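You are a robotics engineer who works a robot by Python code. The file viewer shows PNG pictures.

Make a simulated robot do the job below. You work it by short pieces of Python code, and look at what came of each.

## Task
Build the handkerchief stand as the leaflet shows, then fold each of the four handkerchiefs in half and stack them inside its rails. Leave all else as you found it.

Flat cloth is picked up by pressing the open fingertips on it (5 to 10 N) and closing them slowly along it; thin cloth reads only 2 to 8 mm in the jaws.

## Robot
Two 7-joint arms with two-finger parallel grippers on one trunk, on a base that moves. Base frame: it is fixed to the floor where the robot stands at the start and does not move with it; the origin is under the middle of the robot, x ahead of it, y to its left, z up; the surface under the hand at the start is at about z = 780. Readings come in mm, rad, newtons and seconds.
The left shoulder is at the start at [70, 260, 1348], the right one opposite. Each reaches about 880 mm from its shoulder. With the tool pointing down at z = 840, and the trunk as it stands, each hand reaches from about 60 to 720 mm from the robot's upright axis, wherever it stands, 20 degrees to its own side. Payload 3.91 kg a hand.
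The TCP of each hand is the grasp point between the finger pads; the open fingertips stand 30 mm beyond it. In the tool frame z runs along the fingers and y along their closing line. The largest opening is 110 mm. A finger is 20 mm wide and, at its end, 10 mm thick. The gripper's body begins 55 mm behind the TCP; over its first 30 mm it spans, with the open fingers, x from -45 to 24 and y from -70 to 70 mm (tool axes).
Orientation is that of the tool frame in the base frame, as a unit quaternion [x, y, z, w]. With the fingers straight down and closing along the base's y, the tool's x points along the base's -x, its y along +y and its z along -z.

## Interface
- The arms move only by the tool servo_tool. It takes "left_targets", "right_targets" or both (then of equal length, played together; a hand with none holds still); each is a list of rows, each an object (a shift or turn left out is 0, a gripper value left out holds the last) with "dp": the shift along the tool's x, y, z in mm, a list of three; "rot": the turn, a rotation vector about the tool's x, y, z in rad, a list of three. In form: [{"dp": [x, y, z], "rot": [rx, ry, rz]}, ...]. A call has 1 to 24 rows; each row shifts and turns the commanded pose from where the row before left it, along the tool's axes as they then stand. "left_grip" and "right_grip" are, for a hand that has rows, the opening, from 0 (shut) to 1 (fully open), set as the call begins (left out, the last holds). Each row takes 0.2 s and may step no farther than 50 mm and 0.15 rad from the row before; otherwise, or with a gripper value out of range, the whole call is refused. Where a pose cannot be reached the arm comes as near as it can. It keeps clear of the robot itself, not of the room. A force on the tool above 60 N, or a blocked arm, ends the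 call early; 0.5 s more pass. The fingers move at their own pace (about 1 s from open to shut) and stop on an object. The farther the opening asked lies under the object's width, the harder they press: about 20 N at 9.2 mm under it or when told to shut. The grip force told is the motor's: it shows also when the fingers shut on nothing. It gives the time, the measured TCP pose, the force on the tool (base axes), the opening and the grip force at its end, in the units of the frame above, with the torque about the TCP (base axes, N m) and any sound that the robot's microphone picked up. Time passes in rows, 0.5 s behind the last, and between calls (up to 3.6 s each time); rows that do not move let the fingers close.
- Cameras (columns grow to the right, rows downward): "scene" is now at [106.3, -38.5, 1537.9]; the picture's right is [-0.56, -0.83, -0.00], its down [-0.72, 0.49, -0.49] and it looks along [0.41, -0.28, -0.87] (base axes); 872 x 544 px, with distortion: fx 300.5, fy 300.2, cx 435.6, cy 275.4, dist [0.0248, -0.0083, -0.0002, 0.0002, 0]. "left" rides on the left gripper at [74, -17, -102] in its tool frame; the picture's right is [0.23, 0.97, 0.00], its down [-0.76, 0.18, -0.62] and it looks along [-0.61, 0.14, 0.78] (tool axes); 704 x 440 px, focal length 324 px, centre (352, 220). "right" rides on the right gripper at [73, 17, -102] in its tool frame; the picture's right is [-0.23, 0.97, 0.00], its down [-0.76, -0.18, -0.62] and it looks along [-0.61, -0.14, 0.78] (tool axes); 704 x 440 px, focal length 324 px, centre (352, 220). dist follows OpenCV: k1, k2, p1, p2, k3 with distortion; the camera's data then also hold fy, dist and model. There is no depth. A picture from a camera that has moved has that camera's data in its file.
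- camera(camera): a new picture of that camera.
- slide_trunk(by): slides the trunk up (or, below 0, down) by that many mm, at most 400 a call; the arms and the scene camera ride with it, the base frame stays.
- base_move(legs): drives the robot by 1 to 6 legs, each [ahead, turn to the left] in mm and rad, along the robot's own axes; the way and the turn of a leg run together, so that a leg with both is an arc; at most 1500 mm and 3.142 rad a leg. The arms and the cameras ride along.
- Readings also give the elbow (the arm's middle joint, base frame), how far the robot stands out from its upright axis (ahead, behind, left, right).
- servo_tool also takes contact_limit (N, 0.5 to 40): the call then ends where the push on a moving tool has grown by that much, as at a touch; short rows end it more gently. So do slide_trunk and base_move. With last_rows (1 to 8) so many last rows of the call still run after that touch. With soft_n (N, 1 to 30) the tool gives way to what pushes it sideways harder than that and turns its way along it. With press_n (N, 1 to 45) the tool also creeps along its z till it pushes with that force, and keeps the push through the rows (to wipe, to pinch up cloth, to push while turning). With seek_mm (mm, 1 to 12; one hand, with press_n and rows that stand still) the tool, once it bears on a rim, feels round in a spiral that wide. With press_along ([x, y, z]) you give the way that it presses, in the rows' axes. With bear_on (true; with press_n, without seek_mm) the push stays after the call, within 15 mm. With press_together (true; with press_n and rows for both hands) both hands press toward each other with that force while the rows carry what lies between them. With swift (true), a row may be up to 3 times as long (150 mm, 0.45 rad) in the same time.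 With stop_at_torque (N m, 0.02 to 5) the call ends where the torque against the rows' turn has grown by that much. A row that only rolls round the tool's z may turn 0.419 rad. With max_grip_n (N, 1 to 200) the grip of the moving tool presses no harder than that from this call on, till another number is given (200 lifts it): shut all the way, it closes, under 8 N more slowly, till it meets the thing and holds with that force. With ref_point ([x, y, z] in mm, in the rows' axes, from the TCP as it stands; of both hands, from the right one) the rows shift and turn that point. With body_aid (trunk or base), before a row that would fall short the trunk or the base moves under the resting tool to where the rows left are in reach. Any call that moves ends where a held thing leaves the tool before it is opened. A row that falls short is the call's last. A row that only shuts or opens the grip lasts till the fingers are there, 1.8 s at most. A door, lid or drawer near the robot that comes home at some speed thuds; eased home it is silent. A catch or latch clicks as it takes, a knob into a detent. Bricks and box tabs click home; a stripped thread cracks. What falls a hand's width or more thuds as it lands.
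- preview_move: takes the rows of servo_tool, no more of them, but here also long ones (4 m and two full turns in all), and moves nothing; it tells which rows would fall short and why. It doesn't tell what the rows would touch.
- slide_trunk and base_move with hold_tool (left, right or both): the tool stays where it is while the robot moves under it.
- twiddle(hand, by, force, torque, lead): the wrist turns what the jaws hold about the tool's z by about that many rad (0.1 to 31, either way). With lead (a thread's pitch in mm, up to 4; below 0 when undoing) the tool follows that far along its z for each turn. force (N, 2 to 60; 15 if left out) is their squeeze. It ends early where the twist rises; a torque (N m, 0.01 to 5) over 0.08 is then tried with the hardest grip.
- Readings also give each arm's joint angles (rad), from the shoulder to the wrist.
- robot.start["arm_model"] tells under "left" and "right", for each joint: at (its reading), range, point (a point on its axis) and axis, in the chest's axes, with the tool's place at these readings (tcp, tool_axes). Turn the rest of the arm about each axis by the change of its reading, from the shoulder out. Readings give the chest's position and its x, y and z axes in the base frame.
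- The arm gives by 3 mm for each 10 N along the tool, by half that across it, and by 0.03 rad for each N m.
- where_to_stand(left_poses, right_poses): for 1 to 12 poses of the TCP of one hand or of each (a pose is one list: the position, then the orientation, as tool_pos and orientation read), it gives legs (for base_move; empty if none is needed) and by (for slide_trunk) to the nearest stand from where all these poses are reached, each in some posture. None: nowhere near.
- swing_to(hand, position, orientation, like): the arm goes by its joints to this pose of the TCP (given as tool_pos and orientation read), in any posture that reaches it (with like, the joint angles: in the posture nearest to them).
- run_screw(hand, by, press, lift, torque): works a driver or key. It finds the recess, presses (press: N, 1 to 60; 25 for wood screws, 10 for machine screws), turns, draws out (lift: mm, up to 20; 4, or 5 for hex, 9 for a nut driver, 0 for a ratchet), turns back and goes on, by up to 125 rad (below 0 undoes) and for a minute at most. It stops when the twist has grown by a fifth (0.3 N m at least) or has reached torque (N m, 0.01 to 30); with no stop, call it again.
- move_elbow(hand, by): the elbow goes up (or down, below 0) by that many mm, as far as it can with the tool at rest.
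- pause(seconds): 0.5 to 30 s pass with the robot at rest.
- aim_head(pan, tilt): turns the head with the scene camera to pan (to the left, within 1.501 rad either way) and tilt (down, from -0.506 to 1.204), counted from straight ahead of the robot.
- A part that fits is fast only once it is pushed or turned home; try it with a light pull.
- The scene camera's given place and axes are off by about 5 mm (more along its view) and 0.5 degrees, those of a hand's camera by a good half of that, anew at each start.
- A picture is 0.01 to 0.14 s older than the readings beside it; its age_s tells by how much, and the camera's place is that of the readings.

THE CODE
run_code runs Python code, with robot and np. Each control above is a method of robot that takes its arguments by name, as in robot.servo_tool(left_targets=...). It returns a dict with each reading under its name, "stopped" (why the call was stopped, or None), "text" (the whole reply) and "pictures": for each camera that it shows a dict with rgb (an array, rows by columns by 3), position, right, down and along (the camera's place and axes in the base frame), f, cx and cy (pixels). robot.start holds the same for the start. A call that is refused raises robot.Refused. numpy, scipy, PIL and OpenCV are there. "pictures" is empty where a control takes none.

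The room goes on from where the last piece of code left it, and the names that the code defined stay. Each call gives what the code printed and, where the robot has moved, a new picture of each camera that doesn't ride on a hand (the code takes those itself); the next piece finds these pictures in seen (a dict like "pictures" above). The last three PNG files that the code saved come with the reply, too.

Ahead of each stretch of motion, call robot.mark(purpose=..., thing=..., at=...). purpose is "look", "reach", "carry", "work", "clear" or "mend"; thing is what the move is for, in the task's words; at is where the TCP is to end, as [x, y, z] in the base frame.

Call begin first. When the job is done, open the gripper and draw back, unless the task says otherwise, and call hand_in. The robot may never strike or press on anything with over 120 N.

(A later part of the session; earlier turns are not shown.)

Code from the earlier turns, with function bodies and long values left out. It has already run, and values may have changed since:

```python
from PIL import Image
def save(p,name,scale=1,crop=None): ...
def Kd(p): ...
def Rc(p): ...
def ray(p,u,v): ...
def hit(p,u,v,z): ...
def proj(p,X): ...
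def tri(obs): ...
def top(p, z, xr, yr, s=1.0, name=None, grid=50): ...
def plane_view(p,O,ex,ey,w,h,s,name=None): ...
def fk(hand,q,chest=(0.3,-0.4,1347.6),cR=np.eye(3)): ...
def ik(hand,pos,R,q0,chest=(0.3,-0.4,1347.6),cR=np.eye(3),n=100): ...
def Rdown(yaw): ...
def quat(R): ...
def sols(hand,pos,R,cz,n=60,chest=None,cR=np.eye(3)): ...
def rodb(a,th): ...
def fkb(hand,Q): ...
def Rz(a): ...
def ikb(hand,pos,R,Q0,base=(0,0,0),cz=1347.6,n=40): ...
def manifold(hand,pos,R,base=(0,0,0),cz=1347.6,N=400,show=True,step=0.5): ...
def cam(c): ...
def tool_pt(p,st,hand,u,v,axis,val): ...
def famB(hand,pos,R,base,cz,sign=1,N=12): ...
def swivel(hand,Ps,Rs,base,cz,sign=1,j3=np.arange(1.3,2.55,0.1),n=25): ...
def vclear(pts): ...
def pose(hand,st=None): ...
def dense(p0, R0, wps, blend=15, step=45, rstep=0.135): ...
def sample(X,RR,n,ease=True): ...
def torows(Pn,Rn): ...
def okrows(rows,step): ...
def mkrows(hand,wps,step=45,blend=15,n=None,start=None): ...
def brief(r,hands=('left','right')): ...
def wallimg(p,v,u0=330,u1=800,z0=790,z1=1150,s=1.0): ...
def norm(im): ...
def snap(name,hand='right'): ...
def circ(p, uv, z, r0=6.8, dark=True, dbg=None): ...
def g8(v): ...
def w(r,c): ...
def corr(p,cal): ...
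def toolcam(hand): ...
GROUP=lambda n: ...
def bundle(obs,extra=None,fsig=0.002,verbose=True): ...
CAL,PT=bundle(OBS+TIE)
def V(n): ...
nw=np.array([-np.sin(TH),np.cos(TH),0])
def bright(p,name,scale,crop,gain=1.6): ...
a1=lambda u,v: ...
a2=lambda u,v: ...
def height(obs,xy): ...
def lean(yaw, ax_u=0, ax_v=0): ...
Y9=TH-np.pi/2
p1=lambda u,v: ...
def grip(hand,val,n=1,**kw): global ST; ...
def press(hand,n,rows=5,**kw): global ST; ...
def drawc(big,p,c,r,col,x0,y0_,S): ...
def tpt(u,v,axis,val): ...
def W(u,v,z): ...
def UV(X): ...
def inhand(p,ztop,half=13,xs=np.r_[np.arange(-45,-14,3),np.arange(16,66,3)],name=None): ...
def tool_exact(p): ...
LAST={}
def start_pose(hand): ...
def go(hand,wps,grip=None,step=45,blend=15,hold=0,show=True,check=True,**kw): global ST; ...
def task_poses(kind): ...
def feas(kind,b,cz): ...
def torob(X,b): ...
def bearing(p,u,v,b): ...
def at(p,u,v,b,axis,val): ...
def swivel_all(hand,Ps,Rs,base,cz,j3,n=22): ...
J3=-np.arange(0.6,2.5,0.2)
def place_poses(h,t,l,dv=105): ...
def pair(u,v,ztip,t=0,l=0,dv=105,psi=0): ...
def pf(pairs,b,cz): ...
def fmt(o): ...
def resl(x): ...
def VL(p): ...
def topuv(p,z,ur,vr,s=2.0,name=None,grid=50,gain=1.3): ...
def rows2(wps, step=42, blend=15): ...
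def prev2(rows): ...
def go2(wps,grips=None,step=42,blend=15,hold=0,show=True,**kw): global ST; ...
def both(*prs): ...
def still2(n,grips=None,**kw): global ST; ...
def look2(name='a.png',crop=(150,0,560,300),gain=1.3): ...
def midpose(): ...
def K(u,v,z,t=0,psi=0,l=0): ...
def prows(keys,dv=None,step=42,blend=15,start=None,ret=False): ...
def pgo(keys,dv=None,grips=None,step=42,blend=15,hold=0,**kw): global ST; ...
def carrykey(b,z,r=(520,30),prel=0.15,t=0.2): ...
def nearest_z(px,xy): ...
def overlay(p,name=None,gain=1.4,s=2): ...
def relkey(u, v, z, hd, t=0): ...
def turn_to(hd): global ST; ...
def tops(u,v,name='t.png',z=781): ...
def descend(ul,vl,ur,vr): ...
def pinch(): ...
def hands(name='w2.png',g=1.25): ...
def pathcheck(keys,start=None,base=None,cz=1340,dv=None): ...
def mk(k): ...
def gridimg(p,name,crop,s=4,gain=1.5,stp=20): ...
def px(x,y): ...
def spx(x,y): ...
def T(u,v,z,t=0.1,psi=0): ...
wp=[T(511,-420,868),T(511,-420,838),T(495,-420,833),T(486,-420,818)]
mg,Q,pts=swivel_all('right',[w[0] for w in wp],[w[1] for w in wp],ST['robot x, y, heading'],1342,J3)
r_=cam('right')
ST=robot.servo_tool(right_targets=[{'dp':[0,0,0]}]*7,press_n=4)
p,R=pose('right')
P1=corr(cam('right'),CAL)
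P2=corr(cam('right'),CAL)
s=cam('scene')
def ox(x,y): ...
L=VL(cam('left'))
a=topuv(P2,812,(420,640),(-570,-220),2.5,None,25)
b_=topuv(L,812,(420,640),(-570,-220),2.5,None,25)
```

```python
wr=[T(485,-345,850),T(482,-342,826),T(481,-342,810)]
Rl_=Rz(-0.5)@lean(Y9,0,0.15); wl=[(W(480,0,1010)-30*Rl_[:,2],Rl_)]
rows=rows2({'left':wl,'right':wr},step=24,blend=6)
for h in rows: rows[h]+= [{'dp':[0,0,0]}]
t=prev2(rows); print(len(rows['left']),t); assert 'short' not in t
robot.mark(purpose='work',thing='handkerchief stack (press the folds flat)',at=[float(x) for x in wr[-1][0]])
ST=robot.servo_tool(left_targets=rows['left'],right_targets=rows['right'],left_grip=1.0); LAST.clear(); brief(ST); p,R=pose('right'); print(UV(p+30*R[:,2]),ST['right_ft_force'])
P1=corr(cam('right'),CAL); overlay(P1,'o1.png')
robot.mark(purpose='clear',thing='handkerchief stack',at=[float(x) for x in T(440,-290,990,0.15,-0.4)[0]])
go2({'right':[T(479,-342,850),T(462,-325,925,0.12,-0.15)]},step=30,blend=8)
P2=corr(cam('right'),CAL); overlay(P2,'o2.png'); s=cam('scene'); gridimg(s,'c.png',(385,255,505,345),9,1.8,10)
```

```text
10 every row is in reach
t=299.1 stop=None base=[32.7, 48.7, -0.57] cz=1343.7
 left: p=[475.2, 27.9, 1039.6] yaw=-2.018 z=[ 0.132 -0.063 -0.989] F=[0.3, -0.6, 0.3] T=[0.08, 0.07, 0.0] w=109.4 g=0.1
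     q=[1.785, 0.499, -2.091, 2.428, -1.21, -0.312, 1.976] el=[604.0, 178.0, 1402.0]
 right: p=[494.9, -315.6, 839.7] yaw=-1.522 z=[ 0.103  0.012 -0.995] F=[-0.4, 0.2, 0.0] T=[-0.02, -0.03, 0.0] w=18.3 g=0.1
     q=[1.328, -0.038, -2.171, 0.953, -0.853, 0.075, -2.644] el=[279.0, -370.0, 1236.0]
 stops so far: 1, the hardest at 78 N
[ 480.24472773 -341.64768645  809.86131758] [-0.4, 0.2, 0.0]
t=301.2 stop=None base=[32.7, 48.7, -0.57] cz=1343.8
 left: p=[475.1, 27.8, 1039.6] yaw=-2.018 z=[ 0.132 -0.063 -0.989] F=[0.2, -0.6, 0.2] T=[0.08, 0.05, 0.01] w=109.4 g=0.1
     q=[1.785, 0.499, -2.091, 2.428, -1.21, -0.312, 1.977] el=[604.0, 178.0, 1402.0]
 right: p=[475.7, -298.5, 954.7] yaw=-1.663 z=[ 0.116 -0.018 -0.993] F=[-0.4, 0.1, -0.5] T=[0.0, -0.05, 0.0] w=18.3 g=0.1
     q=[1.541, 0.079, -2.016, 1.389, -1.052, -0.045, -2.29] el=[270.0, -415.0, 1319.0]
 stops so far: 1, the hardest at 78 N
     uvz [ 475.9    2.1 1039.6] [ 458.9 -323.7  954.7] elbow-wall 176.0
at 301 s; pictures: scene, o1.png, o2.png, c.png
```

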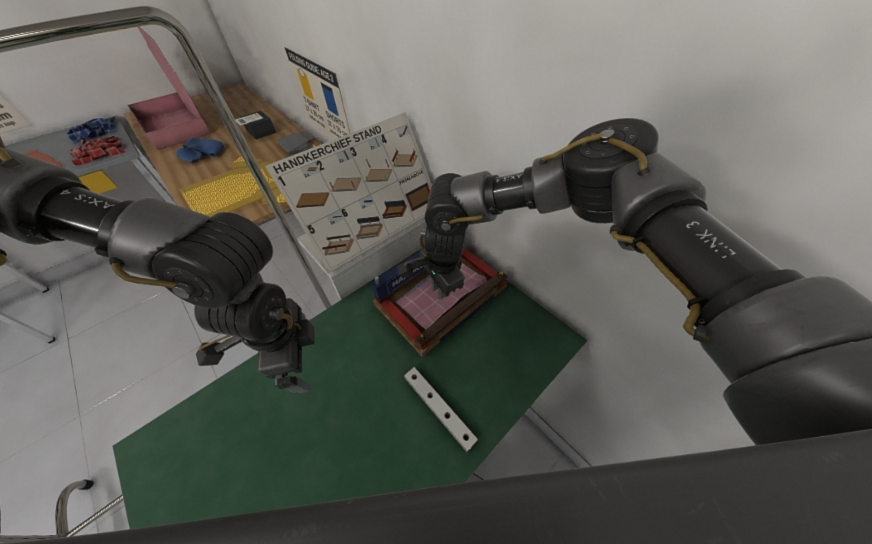

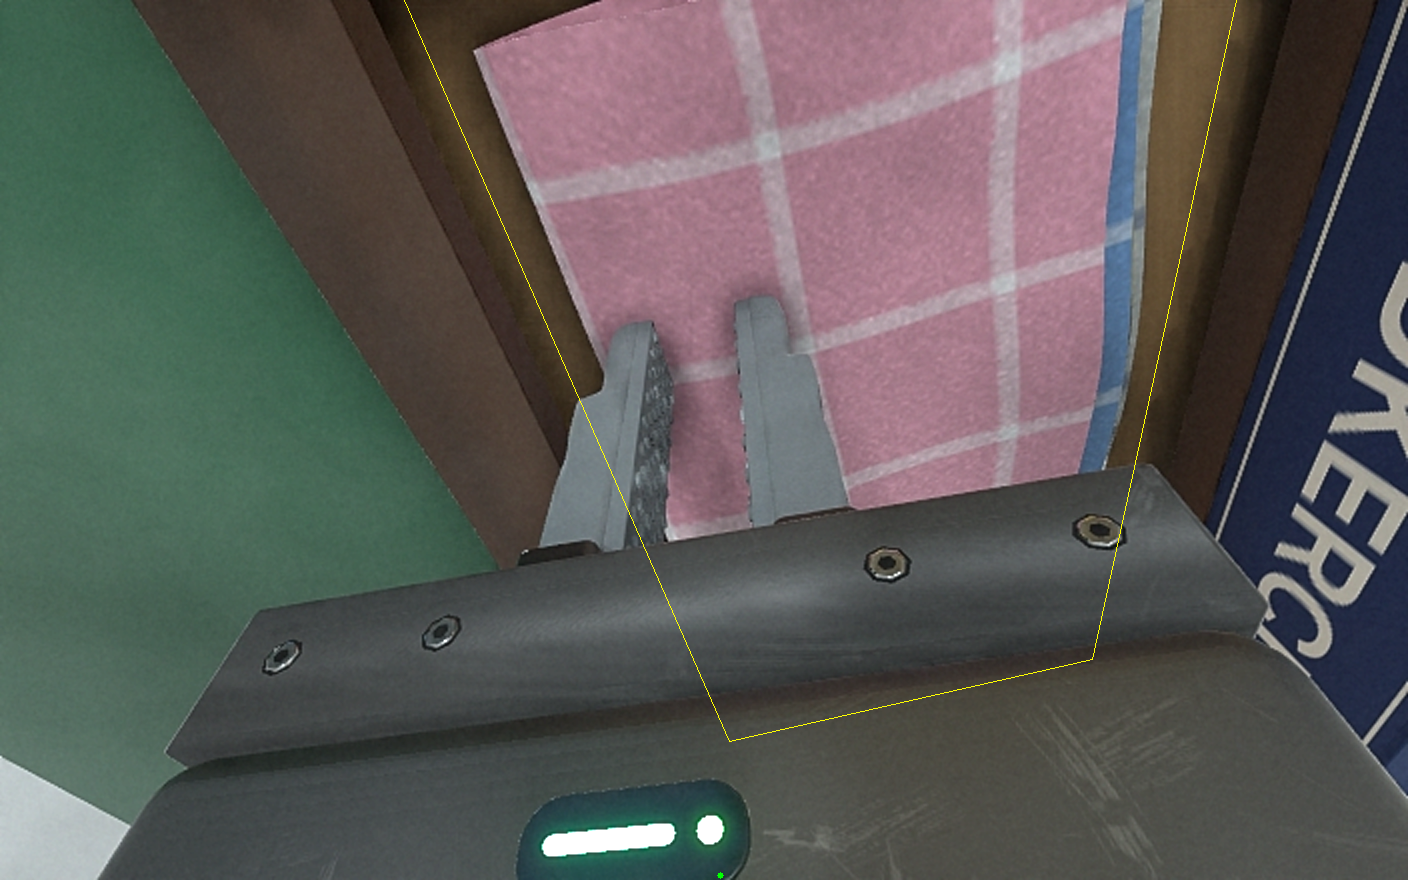

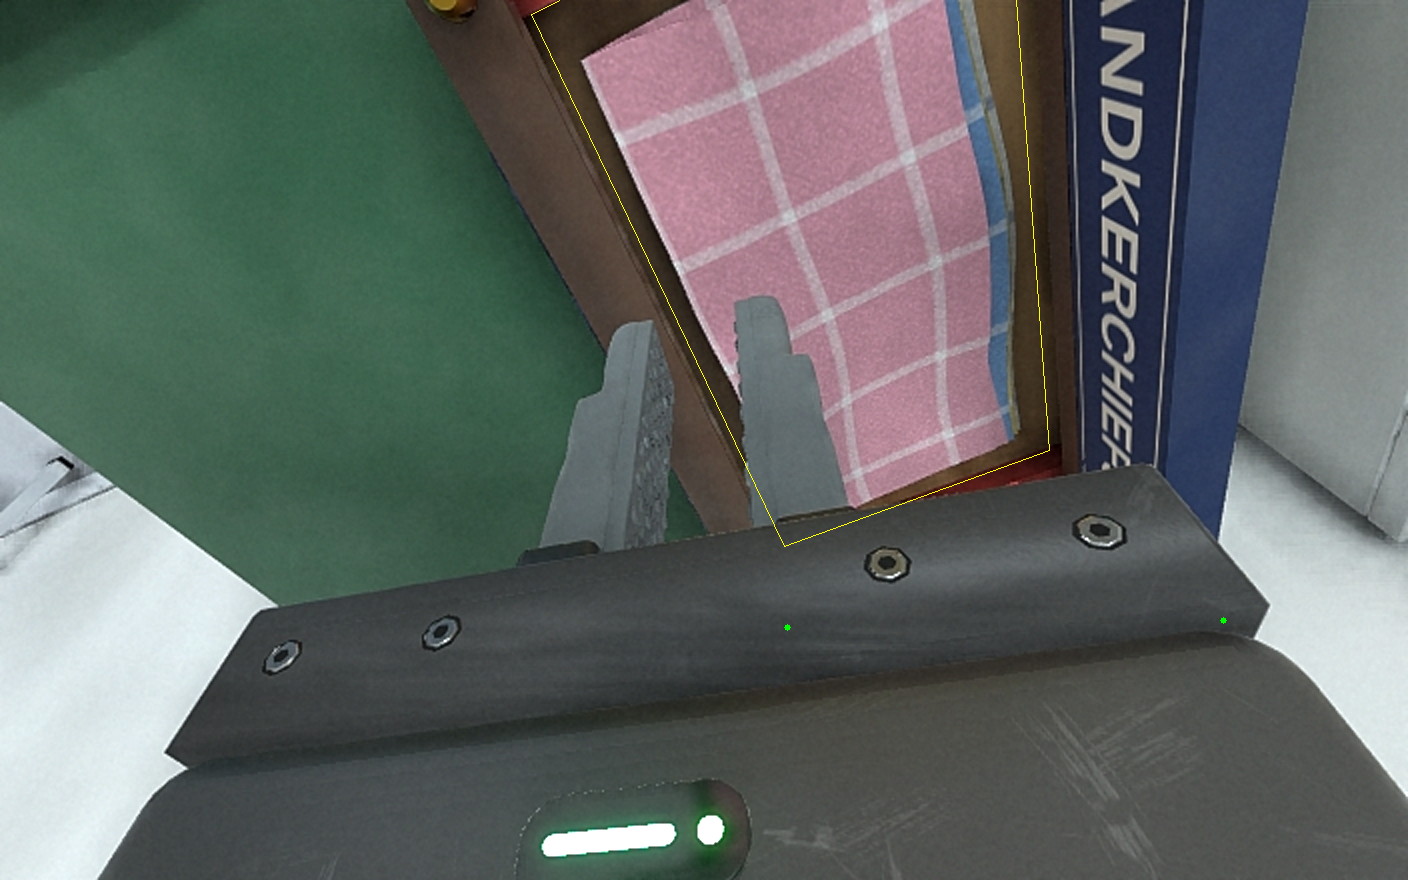

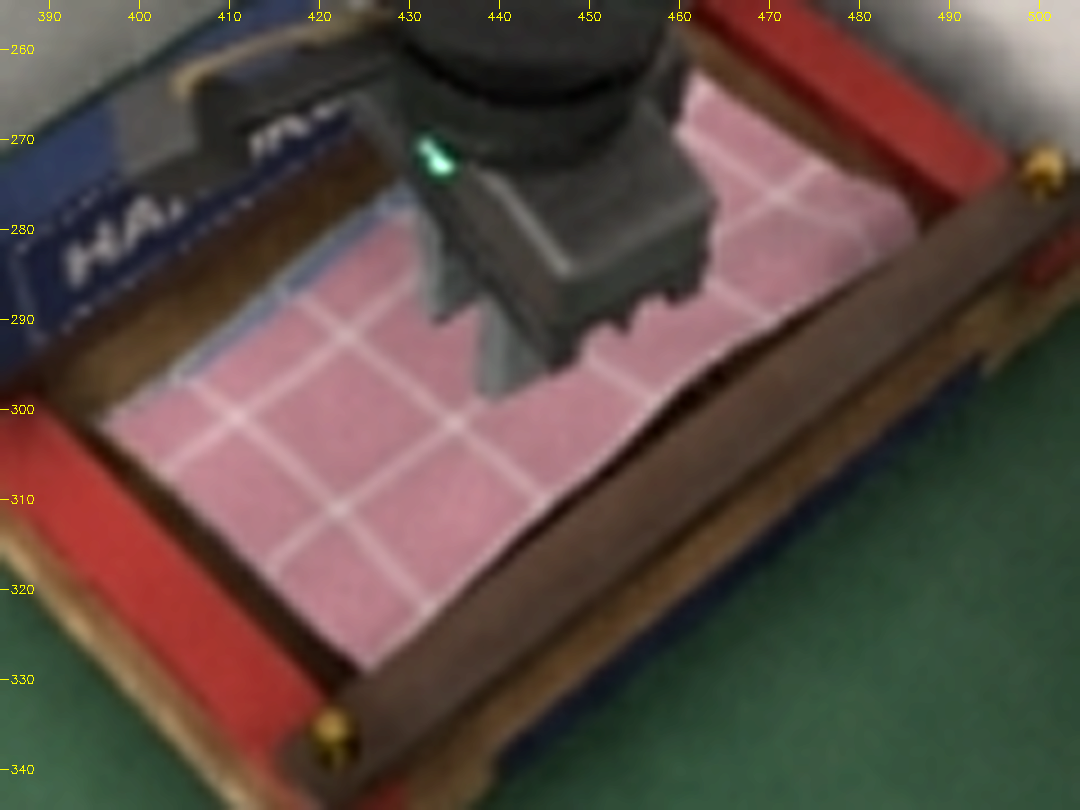

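```python
w=T(390,-205,1010,0.15,-0.5)
mg,Q,pts=swivel_all('right',[w[0]],[w[1]],ST['robot x, y, heading'],1343,J3); print(fmt(mg.max(1)),(pts[:,7,3]@nw+605).round()); assert pts[0,7,3]@nw+605>110
robot.mark(purpose='clear',thing='handkerchief stand',at=[float(x) for x in w[0]])
go2({'right':[w]},grips=1.0,step=36)
P3=corr(cam('right'),CAL); overlay(P3,'o2.png'); s=cam('scene'); gridimg(s,'c.png',(360,220,520,365),6,1.8,20)
Image.fromarray(topuv(P3,810,(400,650),(-590,-200),2.8,None,25)).save('t.png')
```

```text
0.33 [230.]
t=302.9 stop=None base=[32.7, 48.7, -0.57] cz=1342.1
 left: p=[475.2, 27.6, 1039.6] yaw=-2.018 z=[ 0.132 -0.063 -0.989] F=[0.4, 0.1, 0.1] T=[-0.02, 0.05, 0.0] w=109.4 g=0.0
     q=[1.791, 0.499, -2.089, 2.429, -1.211, -0.309, 1.979] el=[604.0, 179.0, 1402.0]
 right: p=[396.0, -181.6, 1039.3] yaw=-2.011 z=[ 0.138 -0.068 -0.988] F=[0.0, 0.0, 0.1] T=[0.01, 0.01, 0.0] w=109.6 g=0.1
     q=[1.731, -0.052, -1.922, 1.915, -1.222, -0.115, -1.323] el=[293.0, -369.0, 1392.0]
 stops so far: 1, the hardest at 78 N
     uvz [ 476.     1.9 1039.6] [ 385.6 -202.7 1039.3] elbow-wall 221.0
at 303 s; pictures: scene, o2.png, c.png, t.png
```

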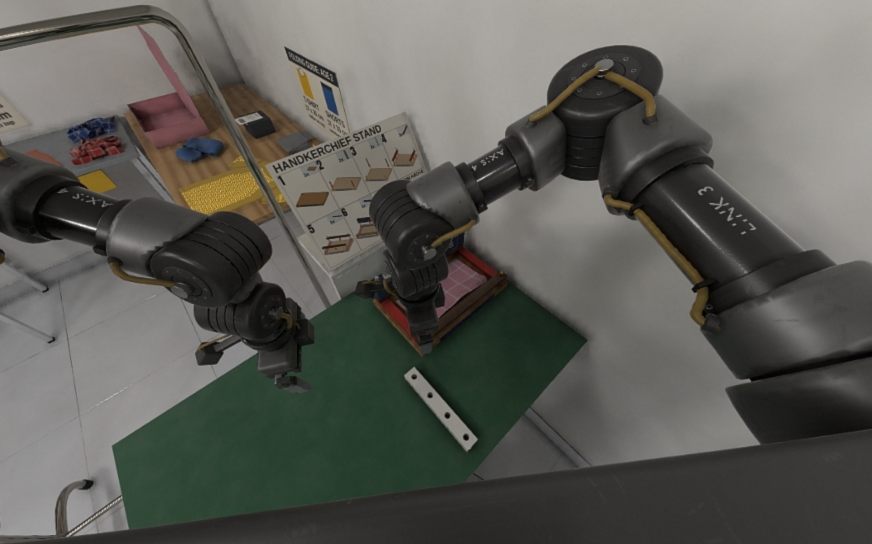

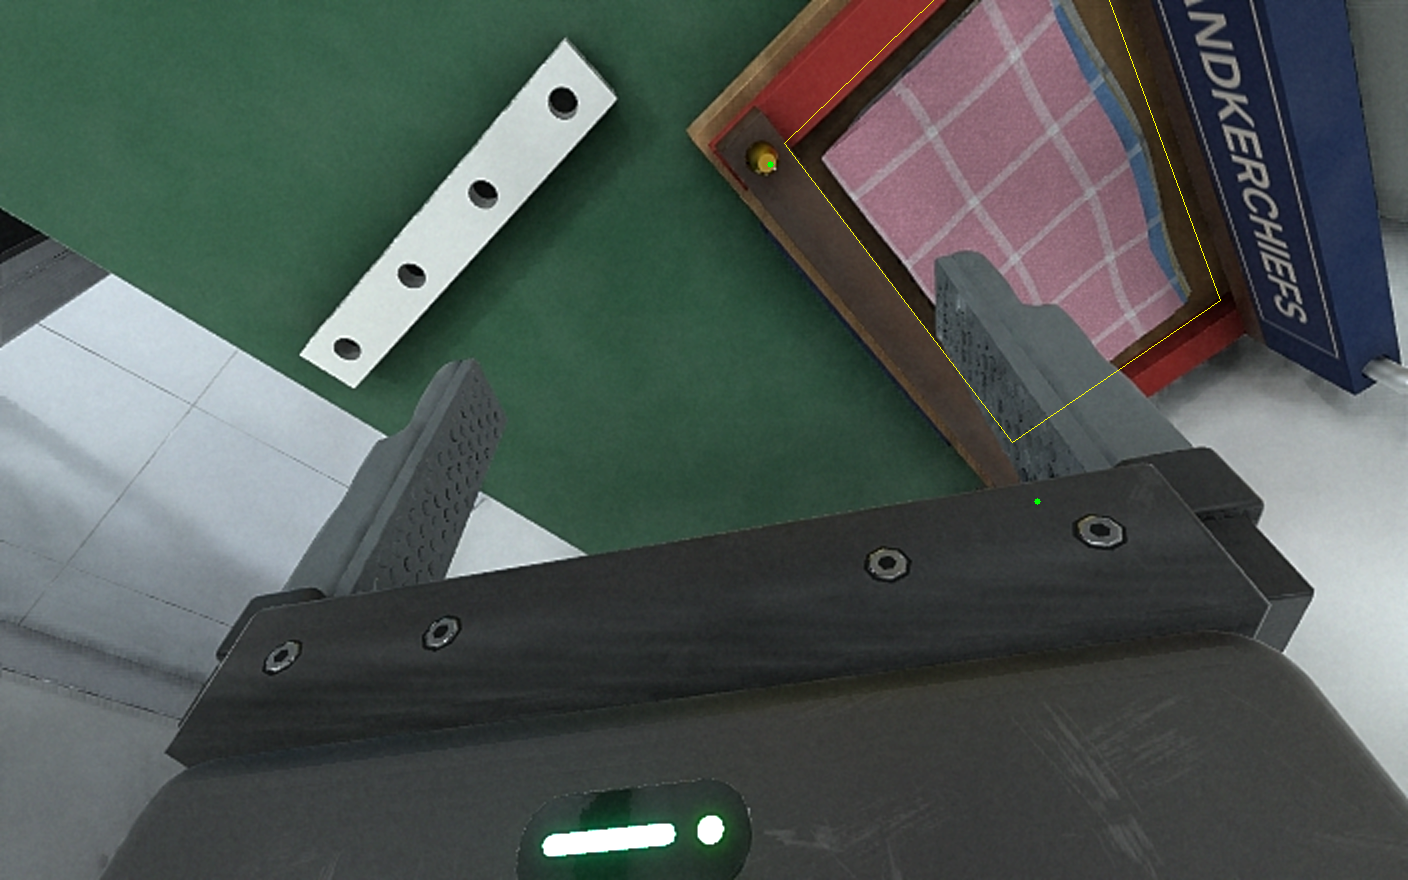

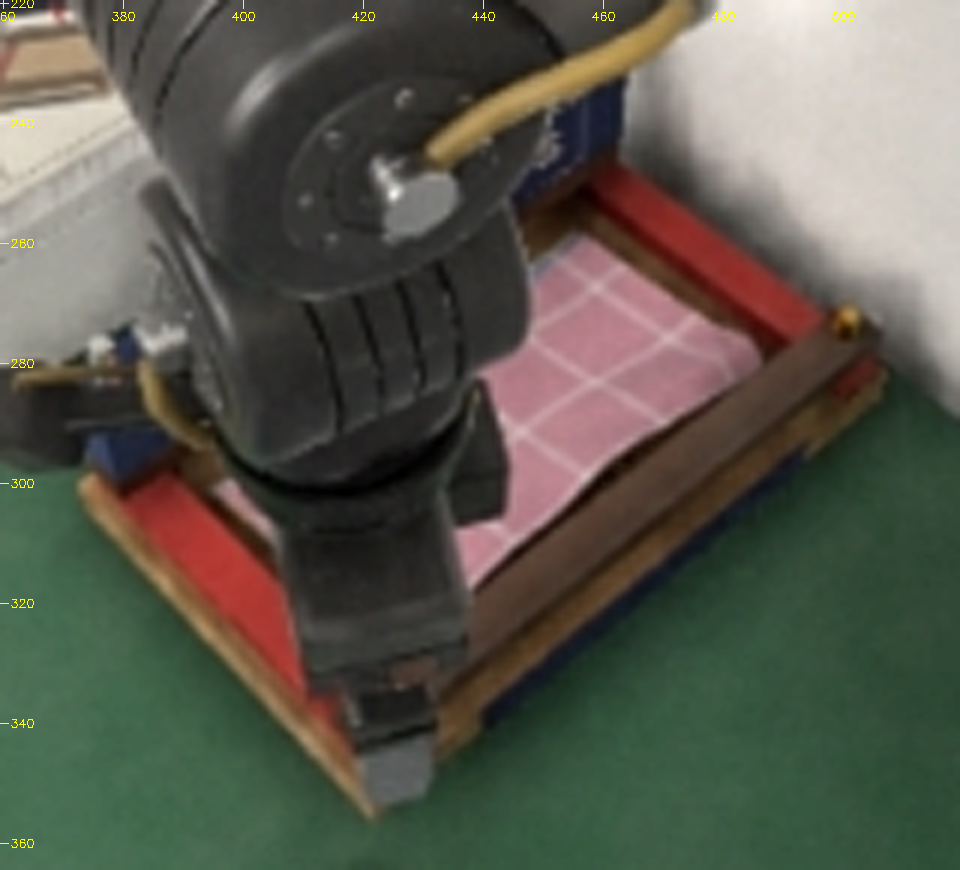

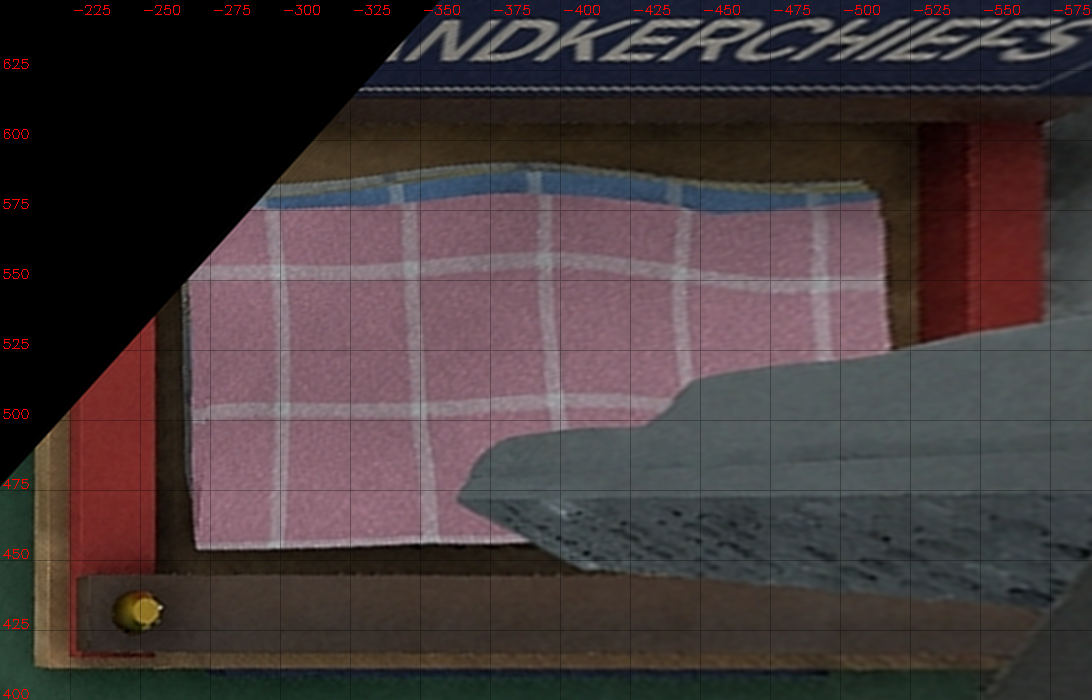

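Request:
hand_in()

```text
Handed in.
```

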